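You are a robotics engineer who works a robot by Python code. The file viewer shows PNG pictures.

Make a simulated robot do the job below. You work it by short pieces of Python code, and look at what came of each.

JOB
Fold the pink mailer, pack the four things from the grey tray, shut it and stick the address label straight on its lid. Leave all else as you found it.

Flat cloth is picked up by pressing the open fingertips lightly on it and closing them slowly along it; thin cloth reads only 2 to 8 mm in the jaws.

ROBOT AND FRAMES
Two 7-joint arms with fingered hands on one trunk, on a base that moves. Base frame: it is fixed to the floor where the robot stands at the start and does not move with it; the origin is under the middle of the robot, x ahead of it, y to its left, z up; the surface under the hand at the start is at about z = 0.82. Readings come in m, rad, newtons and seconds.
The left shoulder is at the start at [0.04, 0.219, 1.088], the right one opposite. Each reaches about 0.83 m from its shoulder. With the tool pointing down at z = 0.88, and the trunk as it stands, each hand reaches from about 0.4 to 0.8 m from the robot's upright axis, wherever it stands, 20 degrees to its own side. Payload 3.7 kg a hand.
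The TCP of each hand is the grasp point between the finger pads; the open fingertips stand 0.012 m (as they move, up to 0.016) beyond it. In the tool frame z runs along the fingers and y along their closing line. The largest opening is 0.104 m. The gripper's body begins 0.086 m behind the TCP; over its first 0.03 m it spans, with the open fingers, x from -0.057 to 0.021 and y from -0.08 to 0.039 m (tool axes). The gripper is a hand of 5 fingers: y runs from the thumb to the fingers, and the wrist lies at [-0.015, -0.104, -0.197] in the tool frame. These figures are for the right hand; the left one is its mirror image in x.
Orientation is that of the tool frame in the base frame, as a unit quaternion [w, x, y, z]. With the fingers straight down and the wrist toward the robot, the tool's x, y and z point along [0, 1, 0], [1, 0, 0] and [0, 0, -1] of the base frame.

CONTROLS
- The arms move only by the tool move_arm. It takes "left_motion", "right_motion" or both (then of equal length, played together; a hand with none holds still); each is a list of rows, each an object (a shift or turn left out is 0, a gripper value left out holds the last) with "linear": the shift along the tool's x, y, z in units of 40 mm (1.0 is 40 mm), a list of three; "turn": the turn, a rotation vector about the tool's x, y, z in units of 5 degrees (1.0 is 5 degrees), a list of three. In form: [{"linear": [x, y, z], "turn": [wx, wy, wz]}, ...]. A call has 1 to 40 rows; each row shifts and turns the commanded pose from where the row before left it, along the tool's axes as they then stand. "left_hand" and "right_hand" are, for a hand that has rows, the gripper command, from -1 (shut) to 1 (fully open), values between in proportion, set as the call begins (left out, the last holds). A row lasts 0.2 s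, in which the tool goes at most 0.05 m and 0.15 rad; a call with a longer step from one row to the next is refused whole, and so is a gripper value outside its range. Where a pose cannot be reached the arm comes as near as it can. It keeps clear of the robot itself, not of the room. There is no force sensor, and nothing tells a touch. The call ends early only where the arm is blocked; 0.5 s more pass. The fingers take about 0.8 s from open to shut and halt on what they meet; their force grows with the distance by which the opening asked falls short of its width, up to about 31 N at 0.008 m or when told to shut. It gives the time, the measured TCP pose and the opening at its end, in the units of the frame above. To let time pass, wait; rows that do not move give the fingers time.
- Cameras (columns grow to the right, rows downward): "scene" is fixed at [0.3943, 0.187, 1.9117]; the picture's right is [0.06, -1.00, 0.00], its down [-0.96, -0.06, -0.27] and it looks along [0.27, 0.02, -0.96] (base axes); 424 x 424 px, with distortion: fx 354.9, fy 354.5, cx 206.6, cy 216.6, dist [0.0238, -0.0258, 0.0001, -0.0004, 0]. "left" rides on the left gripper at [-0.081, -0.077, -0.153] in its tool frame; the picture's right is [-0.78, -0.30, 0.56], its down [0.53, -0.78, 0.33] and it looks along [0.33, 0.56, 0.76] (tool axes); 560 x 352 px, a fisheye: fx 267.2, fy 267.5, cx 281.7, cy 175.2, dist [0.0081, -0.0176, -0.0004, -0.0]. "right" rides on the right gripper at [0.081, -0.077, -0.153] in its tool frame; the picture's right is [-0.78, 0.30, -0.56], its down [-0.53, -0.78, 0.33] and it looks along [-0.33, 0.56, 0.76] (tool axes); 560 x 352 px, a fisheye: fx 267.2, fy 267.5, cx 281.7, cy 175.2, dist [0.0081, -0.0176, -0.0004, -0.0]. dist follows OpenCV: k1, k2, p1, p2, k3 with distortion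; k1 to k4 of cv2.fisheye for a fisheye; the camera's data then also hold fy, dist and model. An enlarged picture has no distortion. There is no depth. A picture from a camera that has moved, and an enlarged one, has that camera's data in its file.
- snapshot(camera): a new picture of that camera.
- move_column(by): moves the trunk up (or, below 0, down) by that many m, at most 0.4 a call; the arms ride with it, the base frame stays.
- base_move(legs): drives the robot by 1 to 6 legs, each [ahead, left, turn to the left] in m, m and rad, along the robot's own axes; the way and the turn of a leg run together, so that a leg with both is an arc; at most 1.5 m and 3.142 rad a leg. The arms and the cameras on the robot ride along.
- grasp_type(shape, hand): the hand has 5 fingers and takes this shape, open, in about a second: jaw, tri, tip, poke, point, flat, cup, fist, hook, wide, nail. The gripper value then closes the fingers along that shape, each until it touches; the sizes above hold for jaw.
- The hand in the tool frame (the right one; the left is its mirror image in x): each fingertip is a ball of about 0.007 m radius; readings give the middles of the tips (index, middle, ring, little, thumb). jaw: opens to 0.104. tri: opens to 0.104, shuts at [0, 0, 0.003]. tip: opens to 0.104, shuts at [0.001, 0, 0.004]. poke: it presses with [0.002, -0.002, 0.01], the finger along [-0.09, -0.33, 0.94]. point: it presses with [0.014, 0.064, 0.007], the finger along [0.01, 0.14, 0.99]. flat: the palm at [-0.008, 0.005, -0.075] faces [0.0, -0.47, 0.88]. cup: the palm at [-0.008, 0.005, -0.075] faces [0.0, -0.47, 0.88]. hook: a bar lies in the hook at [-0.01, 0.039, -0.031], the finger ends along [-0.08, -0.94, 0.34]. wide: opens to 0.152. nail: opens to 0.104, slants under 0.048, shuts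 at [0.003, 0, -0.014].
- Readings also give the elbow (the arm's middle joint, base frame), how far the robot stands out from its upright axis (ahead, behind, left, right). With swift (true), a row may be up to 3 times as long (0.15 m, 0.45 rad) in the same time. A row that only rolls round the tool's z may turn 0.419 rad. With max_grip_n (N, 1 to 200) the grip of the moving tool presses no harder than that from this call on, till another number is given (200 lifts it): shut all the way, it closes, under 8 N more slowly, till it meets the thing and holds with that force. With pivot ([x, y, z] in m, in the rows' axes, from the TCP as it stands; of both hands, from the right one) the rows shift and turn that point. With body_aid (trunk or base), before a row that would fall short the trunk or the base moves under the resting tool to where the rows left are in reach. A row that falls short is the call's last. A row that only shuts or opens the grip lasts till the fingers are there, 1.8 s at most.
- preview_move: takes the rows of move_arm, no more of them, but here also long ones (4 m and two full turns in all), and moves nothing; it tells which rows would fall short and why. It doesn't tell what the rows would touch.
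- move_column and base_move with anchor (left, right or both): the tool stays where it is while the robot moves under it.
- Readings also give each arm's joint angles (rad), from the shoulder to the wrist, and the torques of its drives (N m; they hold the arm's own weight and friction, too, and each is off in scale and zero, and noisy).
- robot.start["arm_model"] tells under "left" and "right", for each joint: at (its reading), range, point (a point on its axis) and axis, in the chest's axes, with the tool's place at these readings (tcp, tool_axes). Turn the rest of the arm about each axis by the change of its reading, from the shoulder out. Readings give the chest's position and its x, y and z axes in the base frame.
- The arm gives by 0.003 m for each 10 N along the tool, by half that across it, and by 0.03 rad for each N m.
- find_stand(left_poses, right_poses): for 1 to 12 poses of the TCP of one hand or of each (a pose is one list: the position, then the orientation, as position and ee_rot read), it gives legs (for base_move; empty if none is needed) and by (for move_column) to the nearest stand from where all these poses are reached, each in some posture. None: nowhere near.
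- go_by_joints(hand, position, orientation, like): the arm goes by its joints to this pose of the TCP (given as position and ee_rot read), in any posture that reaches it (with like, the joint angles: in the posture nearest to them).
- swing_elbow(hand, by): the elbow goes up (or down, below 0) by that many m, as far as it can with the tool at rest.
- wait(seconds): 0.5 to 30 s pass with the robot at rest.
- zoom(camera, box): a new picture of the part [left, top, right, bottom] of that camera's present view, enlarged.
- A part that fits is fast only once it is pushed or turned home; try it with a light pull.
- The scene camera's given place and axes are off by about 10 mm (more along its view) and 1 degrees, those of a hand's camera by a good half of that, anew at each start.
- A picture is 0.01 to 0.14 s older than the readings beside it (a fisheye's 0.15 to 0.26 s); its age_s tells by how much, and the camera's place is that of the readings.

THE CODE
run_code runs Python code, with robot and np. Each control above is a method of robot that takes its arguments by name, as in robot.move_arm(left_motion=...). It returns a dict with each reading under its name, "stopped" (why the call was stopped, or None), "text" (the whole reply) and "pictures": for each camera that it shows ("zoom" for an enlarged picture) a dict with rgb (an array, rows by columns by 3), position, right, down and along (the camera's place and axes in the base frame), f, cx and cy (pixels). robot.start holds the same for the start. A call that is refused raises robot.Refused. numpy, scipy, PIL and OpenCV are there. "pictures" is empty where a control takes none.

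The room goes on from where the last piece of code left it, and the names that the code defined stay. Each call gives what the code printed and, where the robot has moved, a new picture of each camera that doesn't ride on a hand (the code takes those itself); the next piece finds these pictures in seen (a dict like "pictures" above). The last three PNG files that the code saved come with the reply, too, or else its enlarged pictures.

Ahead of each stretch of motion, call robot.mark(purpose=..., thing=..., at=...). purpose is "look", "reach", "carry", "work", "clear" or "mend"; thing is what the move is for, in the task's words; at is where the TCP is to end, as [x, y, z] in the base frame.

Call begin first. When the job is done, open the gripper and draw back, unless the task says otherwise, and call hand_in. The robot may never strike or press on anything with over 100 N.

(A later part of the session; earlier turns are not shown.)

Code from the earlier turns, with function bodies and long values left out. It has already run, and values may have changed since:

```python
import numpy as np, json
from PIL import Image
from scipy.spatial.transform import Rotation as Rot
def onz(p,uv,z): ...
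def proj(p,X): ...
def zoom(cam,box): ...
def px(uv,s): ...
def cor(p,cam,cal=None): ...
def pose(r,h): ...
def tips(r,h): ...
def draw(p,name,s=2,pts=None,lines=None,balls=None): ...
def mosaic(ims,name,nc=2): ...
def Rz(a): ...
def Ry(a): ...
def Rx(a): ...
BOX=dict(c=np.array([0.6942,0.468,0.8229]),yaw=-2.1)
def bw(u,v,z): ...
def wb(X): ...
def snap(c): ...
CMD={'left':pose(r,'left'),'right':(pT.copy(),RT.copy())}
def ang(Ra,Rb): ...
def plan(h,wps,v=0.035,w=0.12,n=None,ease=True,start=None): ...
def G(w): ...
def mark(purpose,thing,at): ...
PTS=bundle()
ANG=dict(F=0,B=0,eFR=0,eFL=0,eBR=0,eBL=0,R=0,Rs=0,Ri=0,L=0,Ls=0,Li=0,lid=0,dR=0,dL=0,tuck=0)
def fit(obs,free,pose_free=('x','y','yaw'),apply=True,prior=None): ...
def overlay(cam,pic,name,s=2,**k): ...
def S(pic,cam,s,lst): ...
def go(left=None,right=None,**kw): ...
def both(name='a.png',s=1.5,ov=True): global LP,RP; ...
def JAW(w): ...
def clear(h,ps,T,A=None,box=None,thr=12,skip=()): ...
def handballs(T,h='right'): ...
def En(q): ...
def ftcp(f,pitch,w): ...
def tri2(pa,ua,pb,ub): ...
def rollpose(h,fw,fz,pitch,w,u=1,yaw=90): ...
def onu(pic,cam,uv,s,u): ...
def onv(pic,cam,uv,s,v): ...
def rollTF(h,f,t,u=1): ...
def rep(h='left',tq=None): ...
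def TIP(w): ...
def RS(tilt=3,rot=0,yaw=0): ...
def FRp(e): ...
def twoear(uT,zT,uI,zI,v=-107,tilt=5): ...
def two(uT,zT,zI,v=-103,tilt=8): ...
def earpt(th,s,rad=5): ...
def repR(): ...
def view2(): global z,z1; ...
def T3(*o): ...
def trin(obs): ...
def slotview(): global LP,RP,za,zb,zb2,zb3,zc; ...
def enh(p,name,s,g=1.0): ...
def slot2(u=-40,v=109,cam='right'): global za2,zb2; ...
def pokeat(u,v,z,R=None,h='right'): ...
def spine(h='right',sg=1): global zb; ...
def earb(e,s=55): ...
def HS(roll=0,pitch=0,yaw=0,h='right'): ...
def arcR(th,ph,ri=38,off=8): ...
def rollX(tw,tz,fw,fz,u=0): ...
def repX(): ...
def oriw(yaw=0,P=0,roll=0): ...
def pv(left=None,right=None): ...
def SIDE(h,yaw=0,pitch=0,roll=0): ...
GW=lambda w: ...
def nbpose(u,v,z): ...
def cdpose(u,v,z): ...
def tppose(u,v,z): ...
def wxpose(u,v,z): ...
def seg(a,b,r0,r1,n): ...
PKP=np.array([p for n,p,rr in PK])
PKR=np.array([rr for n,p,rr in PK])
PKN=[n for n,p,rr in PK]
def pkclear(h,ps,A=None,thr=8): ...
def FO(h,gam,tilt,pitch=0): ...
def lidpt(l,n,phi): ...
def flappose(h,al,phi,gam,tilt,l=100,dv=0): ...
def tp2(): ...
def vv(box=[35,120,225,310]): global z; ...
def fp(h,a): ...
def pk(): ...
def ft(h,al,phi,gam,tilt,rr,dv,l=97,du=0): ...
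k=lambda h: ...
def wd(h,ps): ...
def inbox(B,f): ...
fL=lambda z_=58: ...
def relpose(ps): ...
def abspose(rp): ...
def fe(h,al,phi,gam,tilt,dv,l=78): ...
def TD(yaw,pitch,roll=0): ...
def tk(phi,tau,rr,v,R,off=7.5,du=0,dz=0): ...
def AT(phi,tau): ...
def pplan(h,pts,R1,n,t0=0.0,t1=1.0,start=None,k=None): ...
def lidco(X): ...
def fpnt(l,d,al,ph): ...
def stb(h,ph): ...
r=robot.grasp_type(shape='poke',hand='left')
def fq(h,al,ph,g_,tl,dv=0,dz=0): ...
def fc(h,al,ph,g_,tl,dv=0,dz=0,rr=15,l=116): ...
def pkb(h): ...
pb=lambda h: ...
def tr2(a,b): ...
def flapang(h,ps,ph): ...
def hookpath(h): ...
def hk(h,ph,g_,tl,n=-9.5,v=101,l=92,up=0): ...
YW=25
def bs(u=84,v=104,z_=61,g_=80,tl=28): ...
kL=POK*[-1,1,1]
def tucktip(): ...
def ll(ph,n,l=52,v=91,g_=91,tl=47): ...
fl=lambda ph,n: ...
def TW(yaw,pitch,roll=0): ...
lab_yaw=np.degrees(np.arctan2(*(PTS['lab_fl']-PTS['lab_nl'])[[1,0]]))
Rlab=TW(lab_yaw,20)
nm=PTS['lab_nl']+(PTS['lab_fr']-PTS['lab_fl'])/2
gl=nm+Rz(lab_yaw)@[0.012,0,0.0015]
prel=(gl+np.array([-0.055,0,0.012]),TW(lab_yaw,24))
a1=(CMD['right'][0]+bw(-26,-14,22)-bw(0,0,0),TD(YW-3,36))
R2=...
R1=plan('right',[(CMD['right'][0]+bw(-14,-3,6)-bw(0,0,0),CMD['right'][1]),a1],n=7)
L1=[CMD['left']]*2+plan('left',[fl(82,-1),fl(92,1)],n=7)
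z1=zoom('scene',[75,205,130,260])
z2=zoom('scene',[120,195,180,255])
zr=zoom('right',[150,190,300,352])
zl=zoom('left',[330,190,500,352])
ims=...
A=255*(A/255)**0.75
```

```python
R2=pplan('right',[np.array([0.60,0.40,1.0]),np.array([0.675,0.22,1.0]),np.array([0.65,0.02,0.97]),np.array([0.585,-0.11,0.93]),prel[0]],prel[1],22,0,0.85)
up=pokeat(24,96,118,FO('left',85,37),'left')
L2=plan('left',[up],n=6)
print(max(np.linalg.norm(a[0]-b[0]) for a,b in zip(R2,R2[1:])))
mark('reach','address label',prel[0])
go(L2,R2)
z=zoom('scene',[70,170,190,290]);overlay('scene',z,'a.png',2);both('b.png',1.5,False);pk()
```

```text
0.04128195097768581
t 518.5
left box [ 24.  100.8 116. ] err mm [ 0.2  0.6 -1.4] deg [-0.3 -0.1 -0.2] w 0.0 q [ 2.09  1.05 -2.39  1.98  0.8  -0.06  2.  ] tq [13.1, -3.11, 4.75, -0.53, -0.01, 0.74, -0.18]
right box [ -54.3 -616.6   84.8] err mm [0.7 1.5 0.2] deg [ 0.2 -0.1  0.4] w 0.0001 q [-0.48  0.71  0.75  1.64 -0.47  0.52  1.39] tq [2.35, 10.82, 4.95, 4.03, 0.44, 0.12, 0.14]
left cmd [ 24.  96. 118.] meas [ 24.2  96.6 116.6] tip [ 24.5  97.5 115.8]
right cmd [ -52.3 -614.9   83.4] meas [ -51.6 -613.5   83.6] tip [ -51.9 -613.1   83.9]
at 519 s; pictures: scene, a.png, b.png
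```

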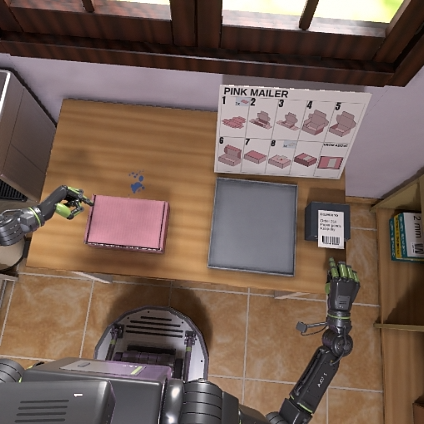

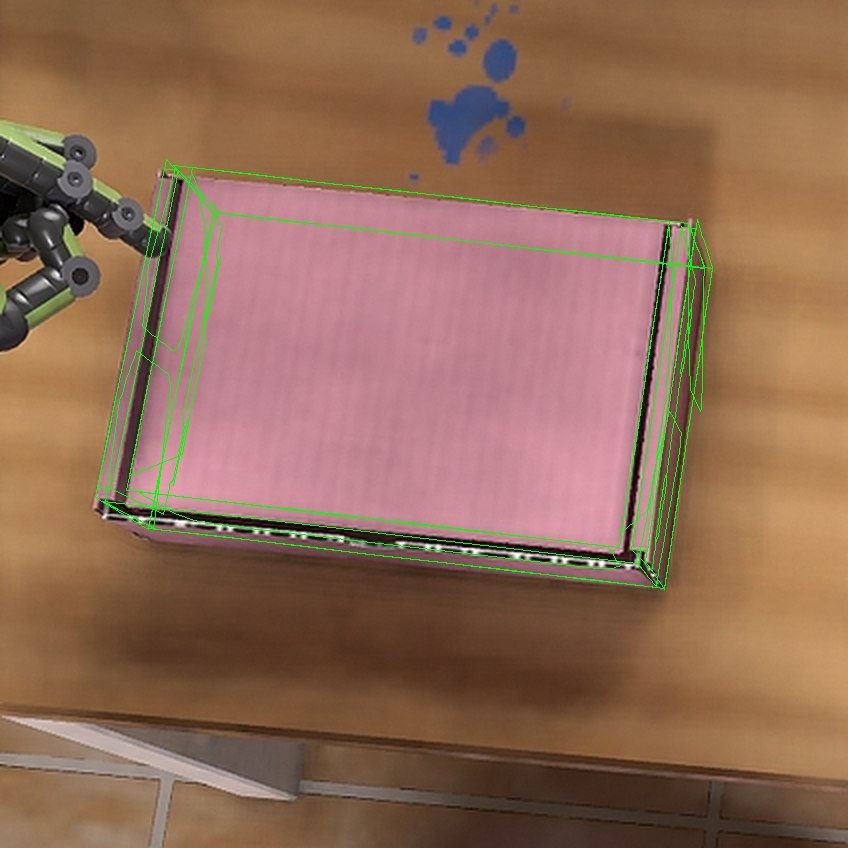

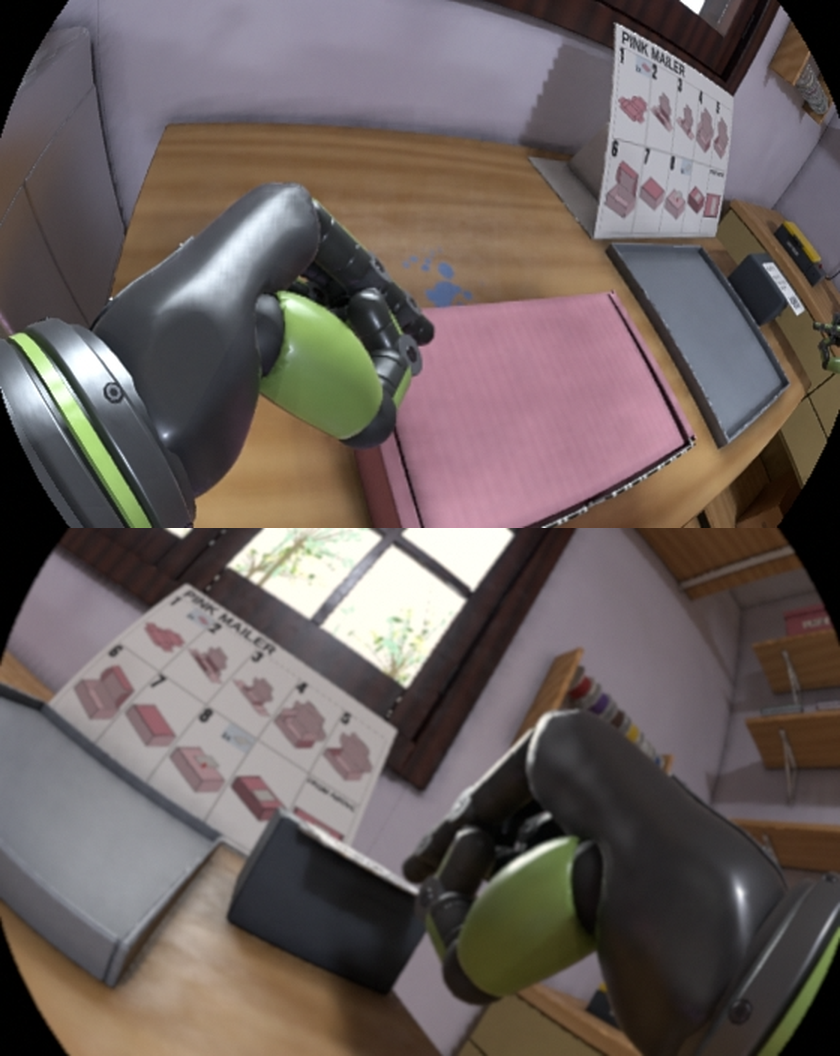

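```python
zl=zoom('scene',[298,195,358,255]);zr=zoom('right',[170,165,300,275])
ims=[draw(cor(zl,'scene'),'a.png',1.6),draw(cor(zr,'right'),'a.png',1.21)]
mosaic(ims,'a.png',2);print(ims[0].size,ims[1].size)
```

```text
(678, 678) (677, 677)
at 519 s; pictures: a.png
```

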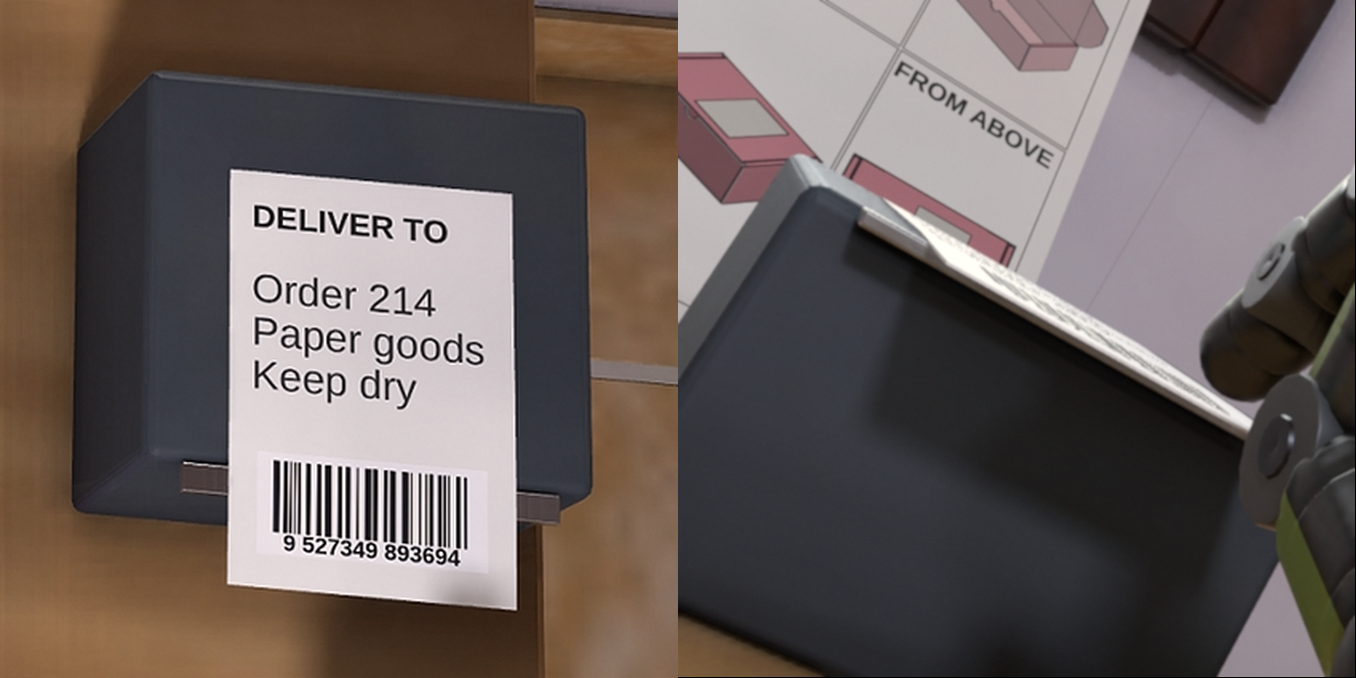

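```python
for nm_,a,b in (('nl',(227,583),(945-678,265)),('fl',(230,168),(883-678,199)),('bar',(181,491),(862-678,210))):
    X,e=tr2((zl,'scene',a,1.6),(zr,'right',b,1.21));print(nm_,np.round(X,4),round(e,1));PTS['L_'+nm_]=X
cz=cor(zl,'scene')
for nm_,a,z_ in (('nr',(517,610),PTS['L_nl'][2]),('fr',(512,194),PTS['L_fl'][2]),('bar_r',(560,524),PTS['L_bar'][2])):
    X=np.array(onz(cz,px(a,1.6),z_)).ravel();PTS['L_'+nm_]=X;print(nm_,np.round(X,4))
print(np.linalg.norm(PTS['L_nl']-PTS['L_nr']),np.linalg.norm(PTS['L_fl']-PTS['L_fr']),np.linalg.norm(PTS['L_fl']-PTS['L_nl']))
d=PTS['L_fl']+PTS['L_fr']-PTS['L_nl']-PTS['L_nr'];print(np.degrees(np.arctan2(d[1],d[0])))
pose(r,'right')[0]
print(np.round(np.array(tips(r,'right'))[0],4),np.round(proj(cz,np.array(tips(r,'right'))[:1])*1.6))
```

```text
nl [ 0.6118 -0.1439  0.8966] 0.0
fl [ 0.7254 -0.1477  0.8981] 1.2
bar [ 0.6358 -0.1321  0.8969] 0.3
nr [ 0.6091 -0.2199  0.8966]
fr [ 0.7226 -0.2229  0.8981]
bar_r [ 0.6328 -0.2322  0.8969]
0.07599821353009326 0.07527556378138042 0.11361169126233737
-1.711038022602502
[ 0.5711 -0.1783  0.9072] [[377. 739.]]
at 519 s; pictures: none, as the robot has not moved
```

```python
lab_yaw=-1.8;nm=(PTS['L_nl']+PTS['L_nr'])/2
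sc=cor(snap('scene'),'scene');print('table edge',np.round(onz(sc,np.array([[346,293.5],[300,290]]),0.8213),3))
Rlab=TW(lab_yaw,15)
gl=nm+Rz(lab_yaw)@[0.0105,-0.001,0.0012]
Pb,Rb_,Nb=handballs(JAW(0.03),'right');X=gl+Pb@Rlab.T
low=[(Nb[i],np.round(X[i],3).tolist(),round((X[i,2]-Rb_[i]-0.8213)*1000)) for i in np.argsort(X[:,2]-Rb_)[:8]];print(low)
R_=plan('right',[(gl+np.array([-0.025,0,0.001]),Rlab),(gl,Rlab)],n=7)
print(pv(None,R_))
```

```text
table edge [[ 0.486 -0.249  0.821]
 [ 0.488 -0.109  0.821]]
[('wrist', [0.403, -0.191, 0.848], -18), ('ringW', [0.452, -0.192, 0.871], 15), ('cam', [0.448, -0.094, 0.86], 20), ('th', [0.551, -0.168, 0.865], 30), ('th', [0.562, -0.169, 0.863], 30), ('th', [0.574, -0.172, 0.863], 31), ('th', [0.54, -0.166, 0.868], 33), ('stalk', [0.448, -0.123, 0.862], 33)]
every row is in reach
at 519 s; pictures: scene
```

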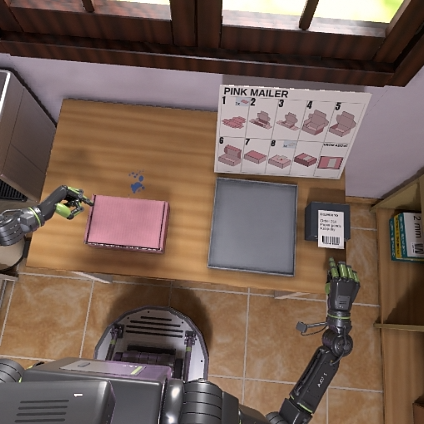

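```python
mark('reach','address label',gl)
r=robot.grasp_type(shape='tri',hand='right')
R_=[plan('right',[(gl+np.array([-0.025,0,0.001]),Rlab),(gl,Rlab)],n=7)][0]
go(None,R_,rg=G(0.026))
print(np.round(np.array(tips(r,'right')),4).tolist())
zl=zoom('scene',[298,210,368,280]);zr=zoom('right',[190,150,350,310])
ims=[draw(cor(zl,'scene'),'a.png',1.5),draw(cor(zr,'right'),'a.png',1.135,pts=np.array([PTS['L_nl'],PTS['L_nr'],PTS['L_bar']]),balls=np.array(tips(r,'right'))[[0,1,4]])]
mosaic(ims,'a.png',2)
```

```text
t 522.2
left box [ 24.5 101.  115.7] err mm [ 0.7  0.8 -1.7] deg [-0.3 -0.  -0. ] w 0.0 q [ 2.09  1.05 -2.39  1.98  0.8  -0.06  2.  ] tq [12.62, -2.62, 5.06, -0.38, -0.09, 0.7, -0.1]
right box [  -0.4 -613.3   73.8] err mm [ 1.6  1.8 -0.7] deg [ 0.2 -0.2  0.6] w 0.0257 q [-0.15  0.62  0.62  1.43 -0.46  0.65  1.2 ] tq [4.39, 12.41, 3.89, 4.59, 0.58, 0.4, 0.18]
[[0.6323, -0.1738, 0.9159], [0.6309, -0.191, 0.9153], [0.5671, -0.2058, 0.904], [0.5604, -0.2177, 0.9055], [0.6203, -0.1821, 0.8754]]
at 522 s; pictures: scene, a.png
```

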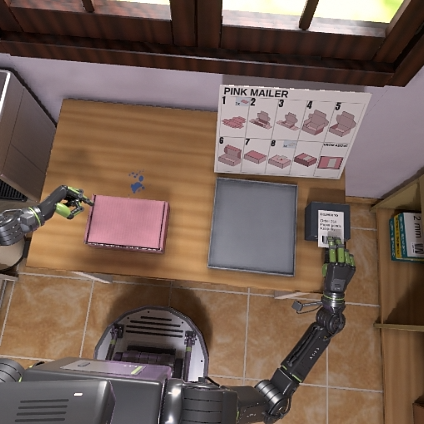

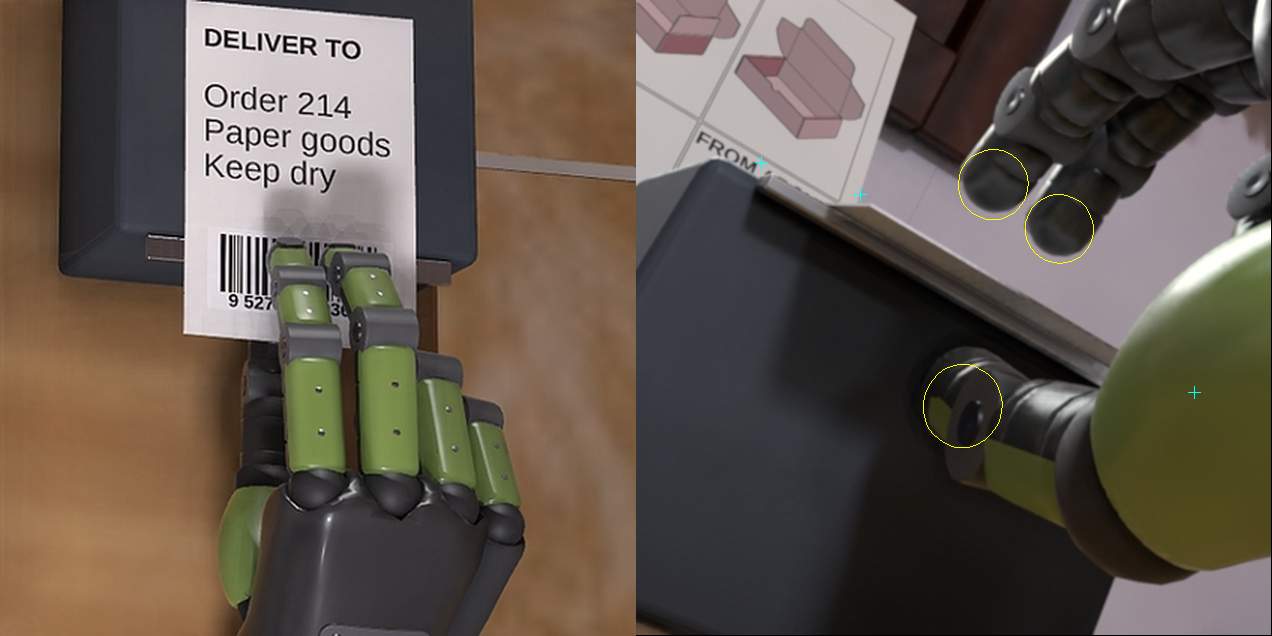

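```python
mark('reach','address label',gl)
go(None,[CMD['right']],rg=-1,max_grip_n=12)
print(np.round(np.array(tips(r,'right')),4).tolist())
zl=zoom('scene',[298,200,368,270]);zr=zoom('right',[190,150,350,310])
ims=[draw(cor(zl,'scene'),'a.png',1.5),draw(cor(zr,'right'),'a.png',1.135)]
mosaic(ims,'a.png',2)
```

```text
t 523.7
left box [ 24.4 100.9 115.8] err mm [ 0.6  0.7 -1.6] deg [-0.3 -0.  -0. ] w 0.0 q [ 2.09  1.05 -2.39  1.98  0.8  -0.06  2.  ] tq [12.67, -2.6, 4.56, -0.23, -0.04, 0.67, -0.13]
right box [  -0.5 -613.6   74.1] err mm [ 1.4  1.5 -0.4] deg [ 0.2 -0.3  0.5] w 0.0003 q [-0.15  0.62  0.62  1.43 -0.46  0.65  1.2 ] tq [4.7, 11.63, 3.19, 4.31, 0.4, 0.45, 0.13]
[[0.6281, -0.1728, 0.9019], [0.6288, -0.1902, 0.9012], [0.5663, -0.2056, 0.9043], [0.5602, -0.2166, 0.905], [0.6235, -0.1817, 0.8902]]
at 524 s; pictures: scene, a.png
```

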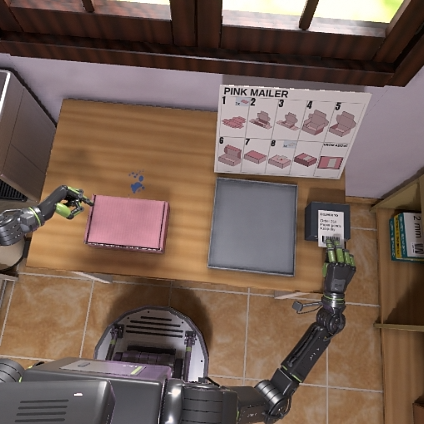

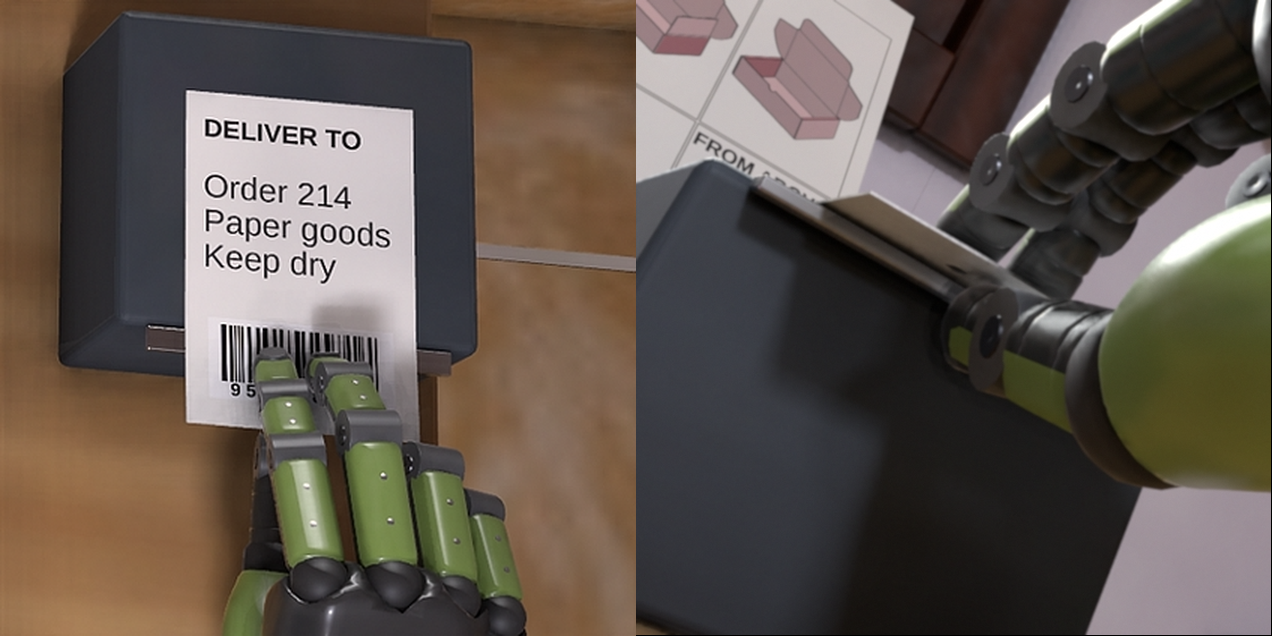

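```python
p1=(gl+np.array([-0.004,0,0.020]),Rlab);p2=(gl+np.array([-0.008,0.004,0.05]),Rlab)
mark('carry','address label',p2[0])
go(None,plan('right',[p1,p2],n=7))
print(np.round(np.array(tips(r,'right')),4).tolist())
zl=zoom('scene',[298,195,378,275]);zr=zoom('right',[170,130,370,330])
ims=[draw(cor(zl,'scene'),'a.png',1.5),draw(cor(zr,'right'),'a.png',1.135)]
mosaic(ims,'a.png',2)
```

```text
t 525.5
left box [ 24.3 100.9 115.8] err mm [ 0.5  0.7 -1.6] deg [-0.3 -0.  -0. ] w 0.0 q [ 2.09  1.05 -2.39  1.98  0.8  -0.06  2.  ] tq [12.56, -2.41, 4.62, -0.26, -0.12, 0.63, -0.1]
right box [  -9.1 -610.6  125.1] err mm [1.  1.  0.6] deg [ 0.3 -0.1  0.7] w 0.0003 q [-0.24  0.69  0.66  1.58 -0.44  0.52  1.3 ] tq [3.77, 11.97, 4.55, 4.38, 0.46, 0.26, 0.18]
[[0.6185, -0.1708, 0.9523], [0.6192, -0.1863, 0.9517], [0.5498, -0.2021, 0.96], [0.5435, -0.2136, 0.9616], [0.6146, -0.1784, 0.9432]]
at 526 s; pictures: scene, a.png
```

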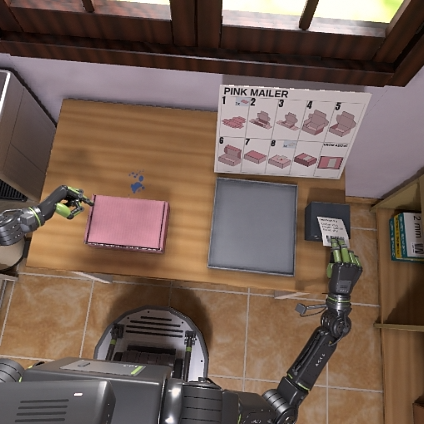

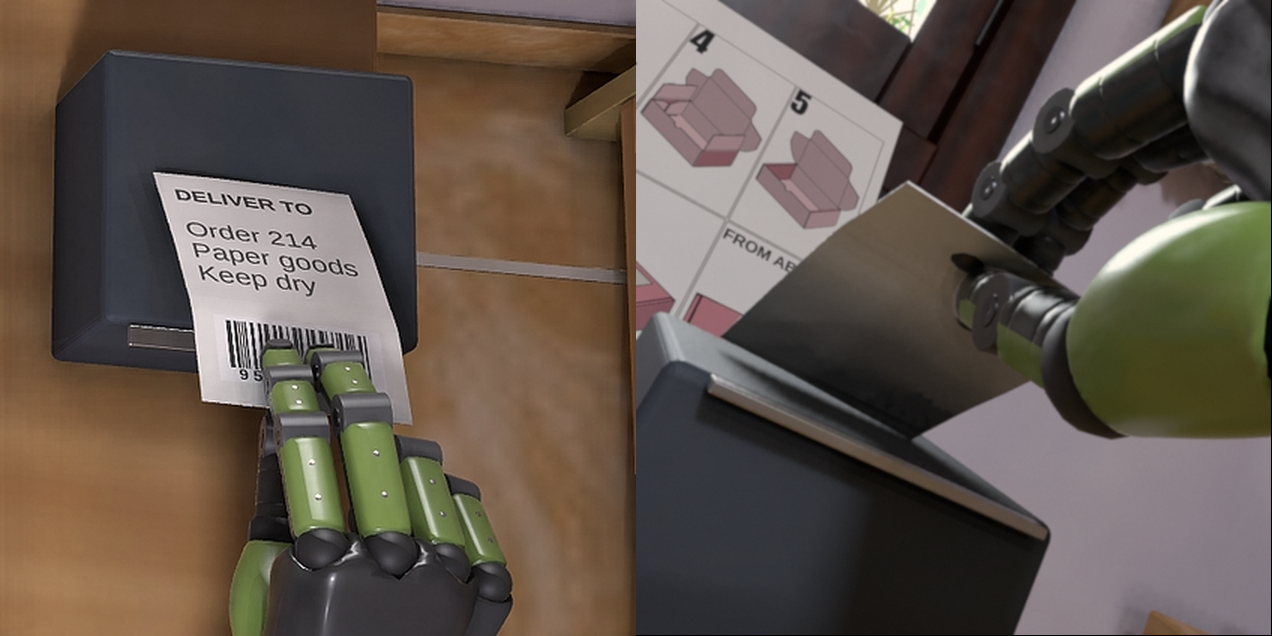

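```python
p,R=pose(r,'right');LC={}
for nm_,a,b in (('fl',(153,172),(724-636,336)),('fr',(348,195),(911-636,438)),('nl',(202,402),(907-636,180))):
    X,e=tr2((zl,'scene',a,1.5),(zr,'right',b,1.135));LC[nm_]=X;print(nm_,np.round(X,4),round(e,1),'rel TCP',np.round((X-p)*1000,1))
d=LC['fl']-LC['fr'];print('far edge',np.round(d*1000,1),np.linalg.norm(d),np.degrees(np.arctan2(-d[0],d[1])))
d=LC['fl']-LC['nl'];print('left edge',np.round(d*1000,1),np.linalg.norm(d),np.degrees(np.arctan2(d[1],d[0])))
```

```text
fl [ 0.7018 -0.1422  0.9041] 2.5 rel TCP [ 87.8  36.1 -44.3]
fr [ 0.6981 -0.2165  0.9006] 1.3 rel TCP [ 84.1 -38.2 -47.8]
nl [ 0.6038 -0.1405  0.9547] 0.3 rel TCP [-10.2  37.8   6.3]
far edge [ 3.7 74.3  3.5] 0.07448847283531618 -2.8613427844911854
left edge [ 98.1  -1.7 -50.6] 0.11038700057540797 -1.0063277073693386
at 526 s; pictures: none, as the robot has not moved
```

```python
z1=zoom('scene',[80,185,130,255]);z2=zoom('scene',[128,188,178,258])
ims=[draw(cor(p,'scene'),'a.png',1.8) for p in (z1,z2)]
mosaic(ims,'a.png',2);print(ims[0].size)
zl2=zoom('left',[250,180,480,352]);draw(cor(zl2,'left'),'b.png',1.5)
```

```text
(763, 763)
at 526 s; pictures: a.png, b.png
```

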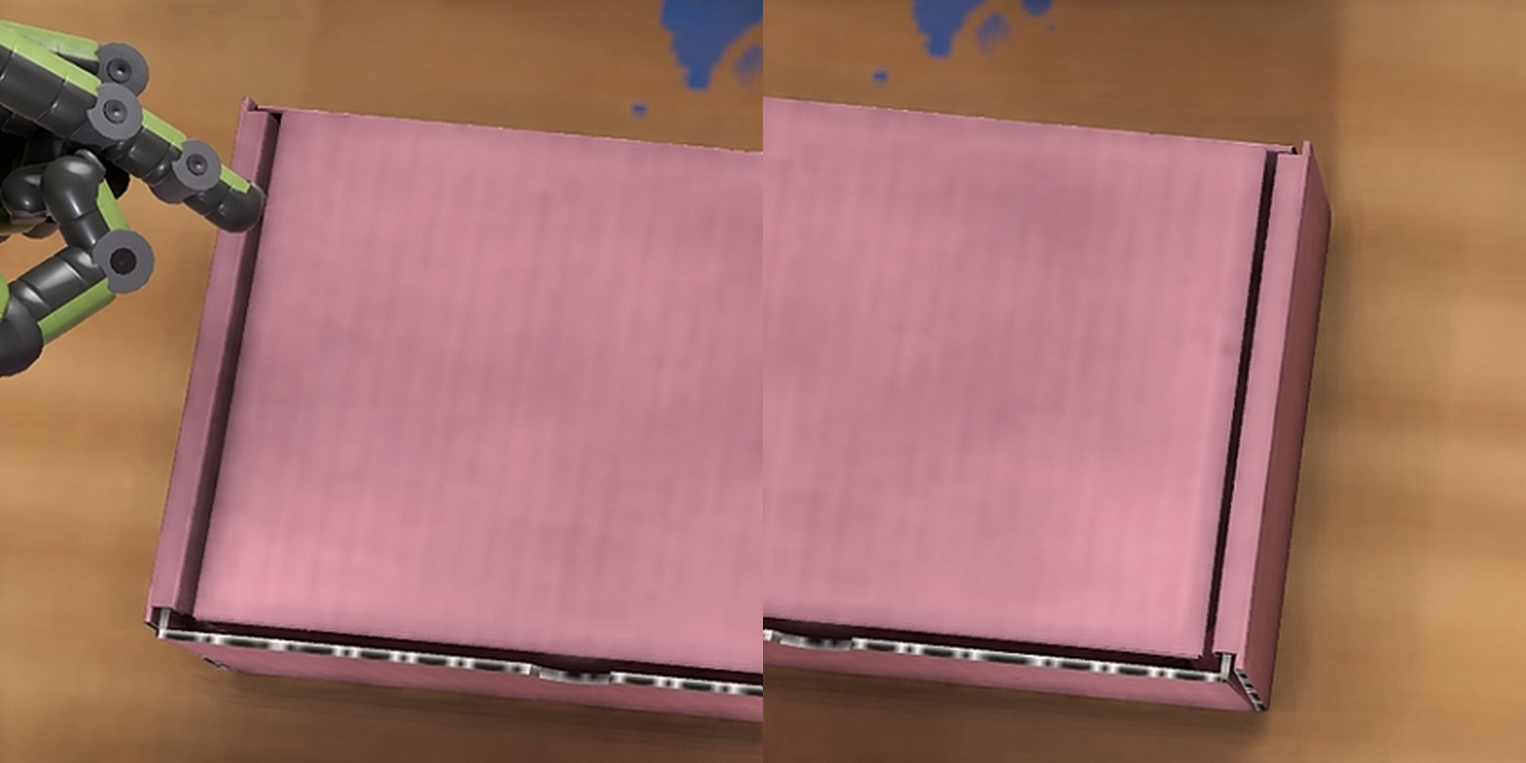

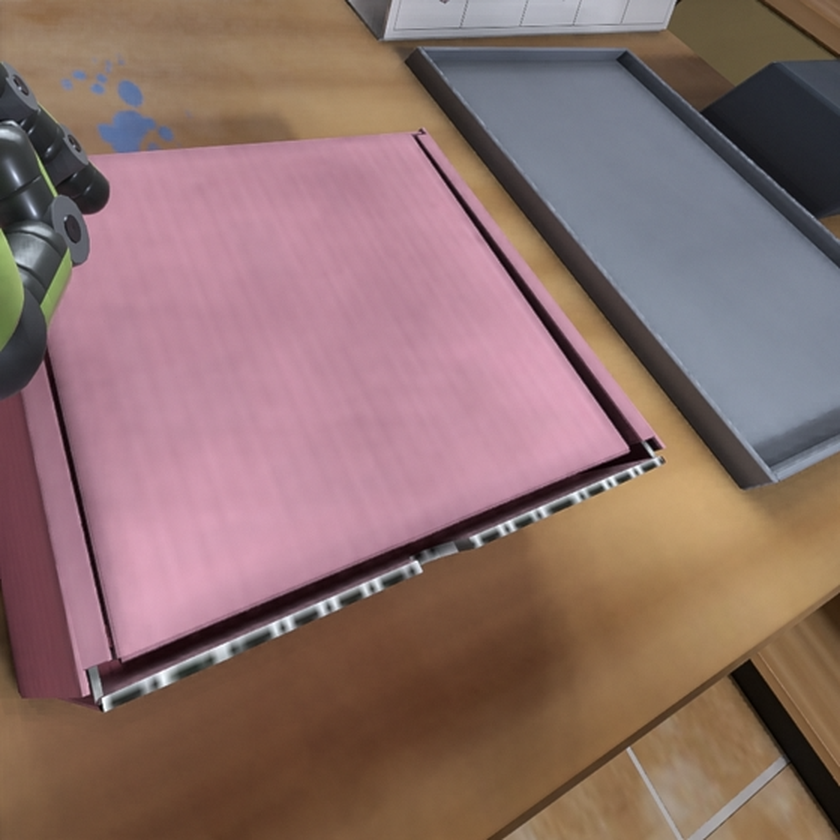

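```python
obs=S(z1,'scene',1.8,[((282,111),'lid',3),((195,618),'lid',2),((161,634),'F',2),((256,107),'B',2)])+S(z2,'scene',1.8,[((1267-763,149),'lid',0),((1203-763,657),'lid',1),((1226-763,678),'F',1),((1295-763,150),'B',1),((1261-763,709),'F',0)])
obs+=S(zl2,'left',1.5,[((414,135),'lid',0),((629,451),'lid',1),((119,660),'lid',2),((104,705),'F',2),((661,460),'F',1)])
fit(obs,['lid','F','B'])
for a,b in (((195,618),(119,660)),):
    print('lid near-left',np.round(wb(tr2((z1,'scene',a,1.8),(zl2,'left',b,1.5))[0]),1))
print('lid near-right',np.round(wb(tr2((z2,'scene',(1203-763,657),1.8),(zl2,'left',(629,451),1.5))[0]),1),'lid far-right',np.round(wb(tr2((z2,'scene',(1267-763,149),1.8),(zl2,'left',(414,135),1.5))[0]),1))
VL=-18
Rpl=Rz(BOX['yaw']+0.2)@Rx(-2.0)@TW(0,15)
hov=(bw(-28,VL+1,74+46+16),Rpl)
RC=pplan('right',[np.array([0.625,-0.13,0.99]),np.array([0.675,0.02,1.01]),np.array([0.695,0.20,1.015]),np.array([0.65,0.36,0.995]),hov[0]],Rpl,24,0,0.9)
print([wd('right',p) for p in RC],max(np.linalg.norm(a[0]-b[0]) for a,b in zip(RC,RC[1:])))
low=(bw(-28,VL+1,74+36),Rpl)
print(clear('right',low,JAW(0),thr=20),'|',clear('right',low,JAW(0.016),thr=20))
print(pv(None,RC+plan('right',[low],start=hov,n=3)))
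for g_,tl in ((92,60),(100,55),(80,65),(70,70),(60,75)):
    Rt=FO('left',g_,tl);tack=pokeat(46,VL,80,Rt,'left');end=pokeat(-48,VL,78,Rt,'left')
    LT=pplan('left',[bw(38,40,122),bw(46,VL+4,105),bw(46,VL,80)],Rt,9,0,0.8,k=kL)
    print(g_,tl,round(ang(CMD['left'][1],Rt),2),pv(LT+plan('left',[end],start=tack,n=6),None)[:120])
```

```text
{'lid': 88.8, 'F': 86.5, 'B': 93.0} {'c': array([0.6561, 0.4313, 0.8233]), 'yaw': np.float64(-2.1130548583112576)} rms 1.26
lid near-left [-73.8 105.2  69.7]
lid near-right [ -73.4 -105.2   67.1] lid far-right [  70.4 -105.5   73.1]
[0.448, 0.435, 0.418, 0.4, 0.382, 0.366, 0.353, 0.34, 0.328, 0.318, 0.31, 0.304, 0.3, 0.299, 0.3, 0.3, 0.301, 0.303, 0.308, 0.317, 0.328, 0.339, 0.348, 0.354] 0.03208573150504252
F/th:2 lid/th:8 tuck/th:8 | F/th:-4 lid/th:1 tuck/th:1
every row is in reach
92 60 0.42 every row is in reach
100 55 0.4 every row is in reach
80 65 0.5 every row is in reach
70 70 0.64 every row is in reach
60 75 0.8 every row is in reach
at 526 s; pictures: scene
```

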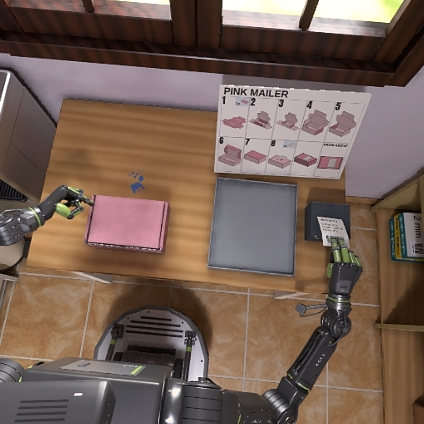

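```python
mark('carry','address label',hov[0])
go(None,RC)
z1=zoom('scene',[90,185,170,265]);zl2=zoom('left',[280,170,480,352]);zr=zoom('right',[170,130,370,330])
ims=[draw(cor(z1,'scene'),'a.png',1.8),draw(cor(zl2,'left'),'a.png',1.363),draw(cor(zr,'right'),'a.png',1.363)]
mosaic(ims[:2],'a.png',2);ims[2].save('b.png');print(ims[0].size,ims[1].size)
```

```text
t 531.3
left box [ 29.7 101.9 115.3] err mm [ 2.   2.6 -2.1] deg [-0.3 -0.  -0. ] w 0.0 q [ 2.09  1.05 -2.39  1.98  0.8  -0.06  2.  ] tq [12.97, -2.52, 4.64, -0.73, -0.04, 0.67, -0.11]
right box [-28.3 -16.5 136.2] err mm [-0.3  0.5  0.2] deg [ 0.3 -0.3  0.2] w 0.0003 q [ 0.25  0.09 -1.03  2.05 -1.44 -1.02  1.15] tq [6.89, -3.37, 1.51, 5.27, -0.87, 0.45, 0.22]
(763, 763) (763, 763)
at 531 s; pictures: scene, a.png, b.png
```

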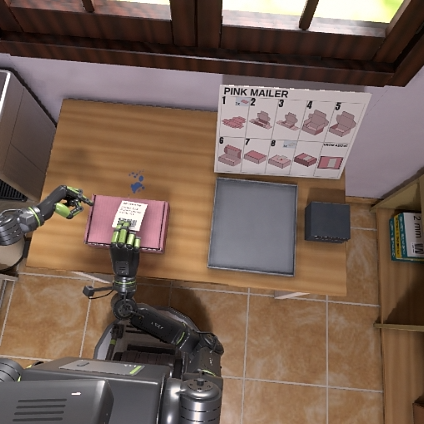

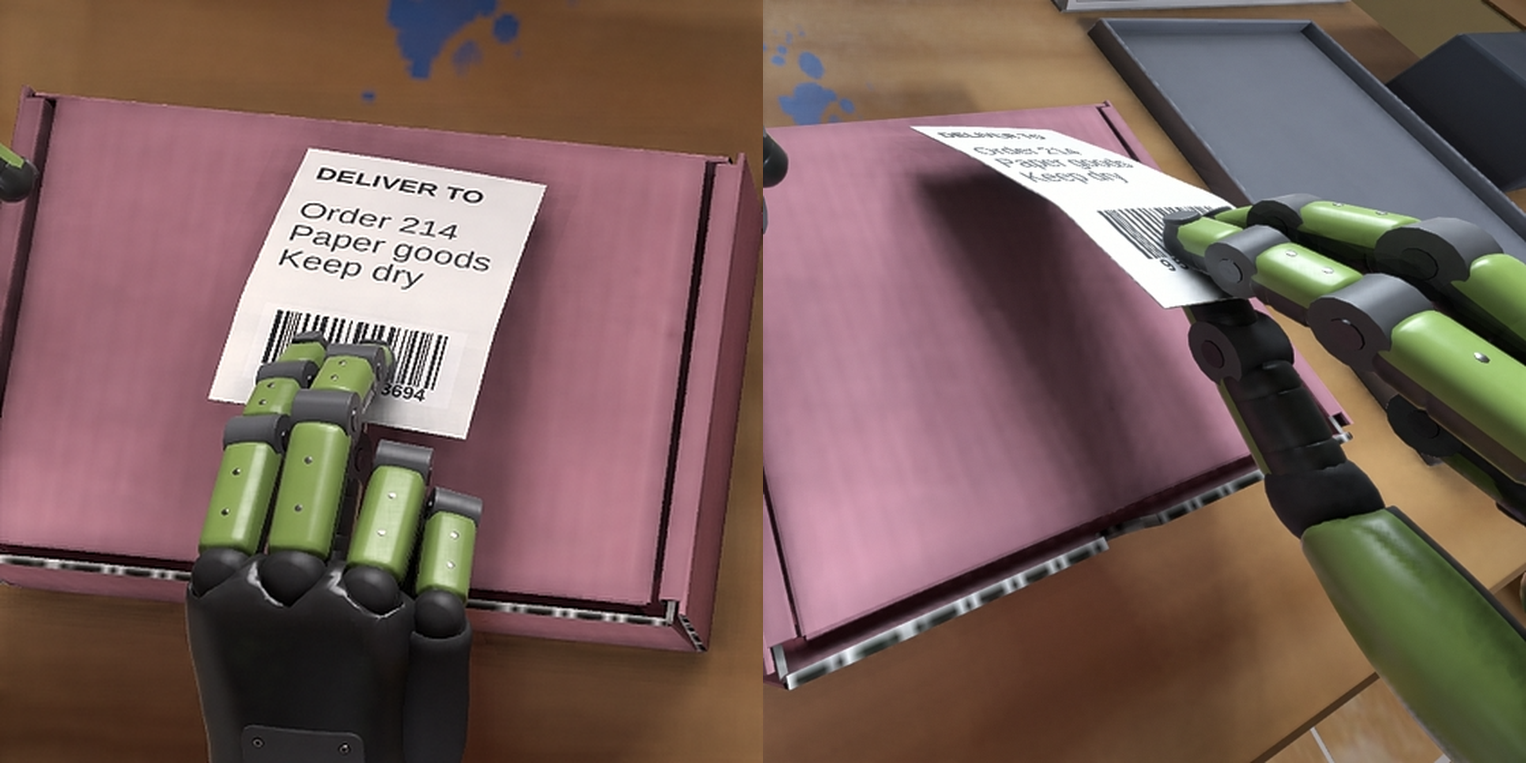

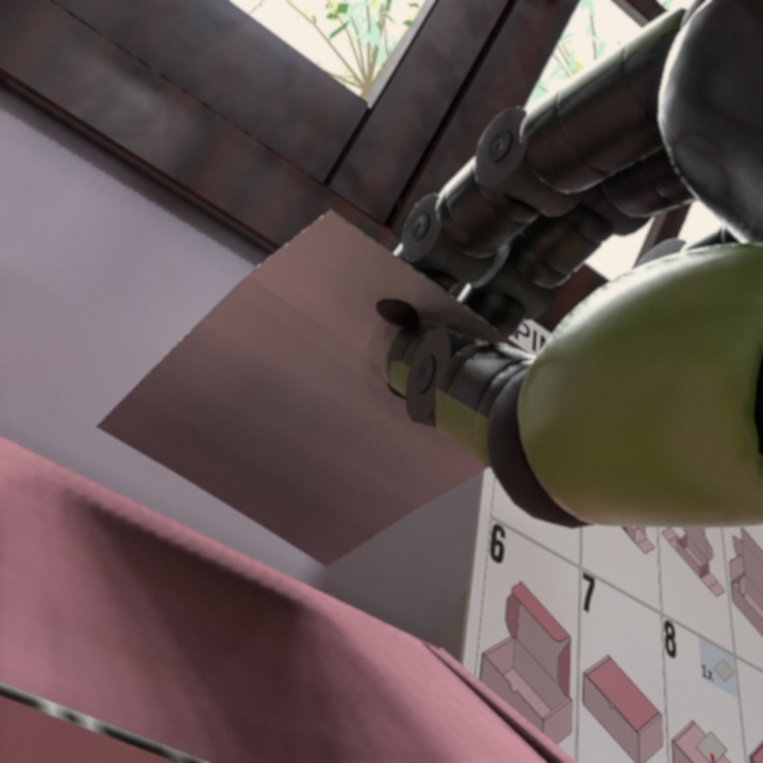

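```python
C1=cor(z1,'scene');C2=cor(zl2,'left');C3=cor(zr,'right')
ob={'fl':[(C1,px((308,149),1.8)),(C2,px((910-763,127),1.363)),(C3,px((97,426),1.363))],
    'fr':[(C1,px((546,184),1.8)),(C2,px((1057-763,130),1.363)),(C3,px((327,565),1.363))],
    'nl':[(C1,px((208,401),1.8)),(C2,px((1164-763,307),1.363)),(C3,px((331,209),1.363))],
    'kl':[(C1,px((247,279),1.8)),(C2,px((1057-763,205),1.363))]}
Q={}
for k_,o_ in ob.items():
    X,e=trin(o_);Q[k_]=X;print(k_,X,e,'two-cam',trin(o_[:2])[0])
nr=wb(onz(C1,px((466,438),1.8),bw(*Q['nl'])[2]-(Q['fl'][2]-Q['fr'][2])/1000)[0]);print('nr',np.round(nr,1))
d=Q['fl']-Q['fr'];print('far edge yaw',np.degrees(np.arctan2(-d[0],d[1])),'roll',np.degrees(np.arctan2(d[2],d[1])))
d=Q['nl']-nr;print('near edge yaw',np.degrees(np.arctan2(-d[0],d[1])))
d=Q['fl']-Q['nl'];print('left edge yaw',np.degrees(np.arctan2(d[1],d[0])),np.linalg.norm(Q['kl']-Q['nl']),np.linalg.norm(Q['kl']-Q['fl']))
print('box corners now',[np.round(wb(onz(C1,px(a,1.8),bw(0,0,zz)[2])[0]),1) for a,zz in(((55,98),73.5),((706,160),73.5),((648,604),69))])
```

```text
fl [58.3 18.3 85.7] [1.1, 1.2, 1.8] two-cam [58.5 19.3 85.1]
fr [ 53.9 -58.1  81.8] [2.3, 1.2, 1.4] two-cam [ 54.  -57.2  82.3]
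nl [-38.3  20.3 143.6] [0.5, 1.5, 1.7] two-cam [-37.9  21.  142.3]
kl [  0.7  18.9 128.8] [2.9, 2.9] two-cam [  0.7  18.9 128.8]
nr [-40.9 -55.4 139.7]
far edge yaw -3.2961159725463163 roll 2.9222480447591512
near edge yaw -1.942639885819781
left edge yaw -1.1860785704172898 41.73727350941841 71.94254652151257
box corners now [array([ 71.7, 106.4,  73.5]), array([  71.3, -105. ,   73.5]), array([ -73. , -104.7,   69. ])]
at 531 s; pictures: none, as the robot has not moved
```

```python
p,R=pose(r,'right');Rb0=Rz(BOX['yaw'])
ax=Rb0@np.array([3.5,76,3.9]);ax/=np.linalg.norm(ax);vv_=Rb0@[0,1.,0]
w_=np.cross(ax,vv_);Rc=Rot.from_rotvec(w_/np.linalg.norm(w_)*np.arccos(ax@vv_)).as_matrix()
Kt=R.T@(bw(-4.5,-19,128.2)-p)
R0=Rc@CMD['right'][1]
zl_=lambda u:73.2-(70.4-u)*0.033
def lay(th,dp,dz=0,uf=57.8):
    Rr=Rb0@Ry(dp)@Rb0.T@R0;u=uf-75.7*np.cos(np.radians(th));K=bw(u,VL,zl_(u)+75.7*np.sin(np.radians(th))+dz)
    return K-Rr@Kt,Rr
LW_=[lay(37.5,0,3),lay(34,3),lay(24,12),lay(12,24),lay(0,36,0.3)]
for q in LW_: print(np.round(wb(q[0]),1),clear('right',q,JAW(0),thr=16),'|',clear('right',q,JAW(0.02),thr=8),wd('right',q))
RL=plan('right',LW_,n=11)
def LO(psi,lean,pt=72): return Rb0@Rx(-lean)@Rb0.T@TD(psi,pt)
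def hh(pl,pr,w=0.02):
    A=pl[0]+(PKP*[-1,1,1])@pl[1].T;Pb,Rb_,Nb=handballs(JAW(w),'right');B=pr[0]+Pb@pr[1].T
    D=np.linalg.norm(A[:,None]-B[None],axis=2)-PKR[:,None]-Rb_[None];i,j=np.unravel_index(D.argmin(),D.shape);return round(D.min()*1000),PKN[i],Nb[j]
for psi,lean in ((-40,25),(-55,20),(-70,15),(-85,10),(-30,35)):
    Rt=LO(psi,lean);tack=pokeat(26,VL,78,Rt,'left');end=pokeat(-38,VL,76,Rt,'left')
    LT=pplan('left',[bw(30,60,128),bw(27,VL+6,112),bw(26,VL,92)],Rt,11,0,0.9,k=kL)
    print(psi,lean,round(ang(CMD['left'][1],Rt),2),np.round(Rb0.T@Rt@[0.09,-0.33,0.94],2),hh(tack,LW_[-1]),pv(LT+plan('left',[tack],start=LT[-1],n=3),RL)[:100],'|',pv(LT+plan('left',[tack,end],start=LT[-1],n=8),None)[:60])
```

```text
[-26.1 -16.  127.9]  |  0.352
[-28.4 -16.  122.3]  |  0.346
[-33. -16. 114.]  |  0.329
[-34.8 -16.  103.1] F/th:16 | F/th:7 0.315
[-32.5 -16.   91. ] lid/thT:7 F/th:12 tuck/th:15 | lid/thT:1 F/th:4 tuck/th:6 0.315
-40 25 0.82 [ 0.04 -0.34 -0.94] (14, 'th', 'idxT') every row is in reach | every row is in reach
-55 20 1.06 [ 0.06 -0.27 -0.96] (19, 'th', 'idx') every row is in reach | every row is in reach
-70 15 1.3 [ 0.08 -0.21 -0.98] (20, 'idx', 'mid') every row is in reach | every row is in reach
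-85 10 1.55 [ 0.09 -0.14 -0.99] (18, 'idx', 'mid') every row is in reach | every row is in reach
-30 35 0.61 [ 0.02 -0.5  -0.87] (12, 'th', 'idxT') every row is in reach | every row is in reach
at 531 s; pictures: scene
```

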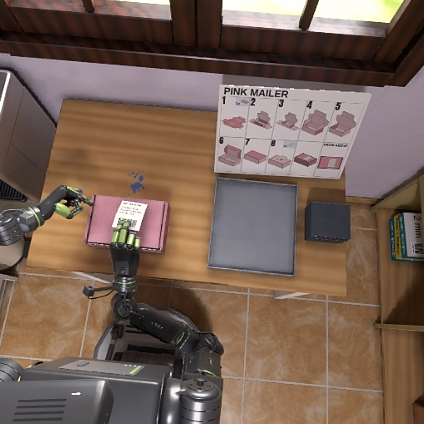

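```python
LW_=[lay(37.5,0,3),lay(34,3),lay(24,13),lay(12,26),lay(0,39,0.3)]
RL=plan('right',LW_,n=12)
Rt=LO(-50,22)
LT=[CMD['left']]*2+pplan('left',[bw(30,75,126),bw(28,42,120)],Rt,10,0,0.9,k=kL)
mark('carry','address label',LW_[-1][0])
go(LT,RL)
z1=zoom('scene',[90,185,170,265]);zl2=zoom('left',[200,120,432,352]);zr=zoom('right',[170,130,370,330])
ims=[draw(cor(z1,'scene'),'a.png',1.8),draw(cor(zl2,'left'),'a.png',1.363),draw(cor(zr,'right'),'a.png',1.363)]
mosaic(ims[:2],'a.png',2);ims[2].save('b.png')
```

```text
t 534.6
left box [ 30.1  46.2 121.3] err mm [ 0.4  0.7 -0.4] deg [-0.2  0.2  0.3] w 0.0 q [ 1.87  0.97 -2.12  1.9   0.36  0.12  1.5 ] tq [14.77, -1.41, 4.99, -0.11, 0.12, 0.34, 0.0]
right box [-32.  -15.4  93. ] err mm [-0.6  0.6  1.2] deg [ 0.2 -0.3  0.5] w 0.0003 q [ 0.46 -0.01 -0.93  2.2  -0.57 -1.57  0.64] tq [8.69, -3.6, 1.86, 4.06, -0.81, 0.85, 0.18]
at 535 s; pictures: scene, a.png, b.png
```

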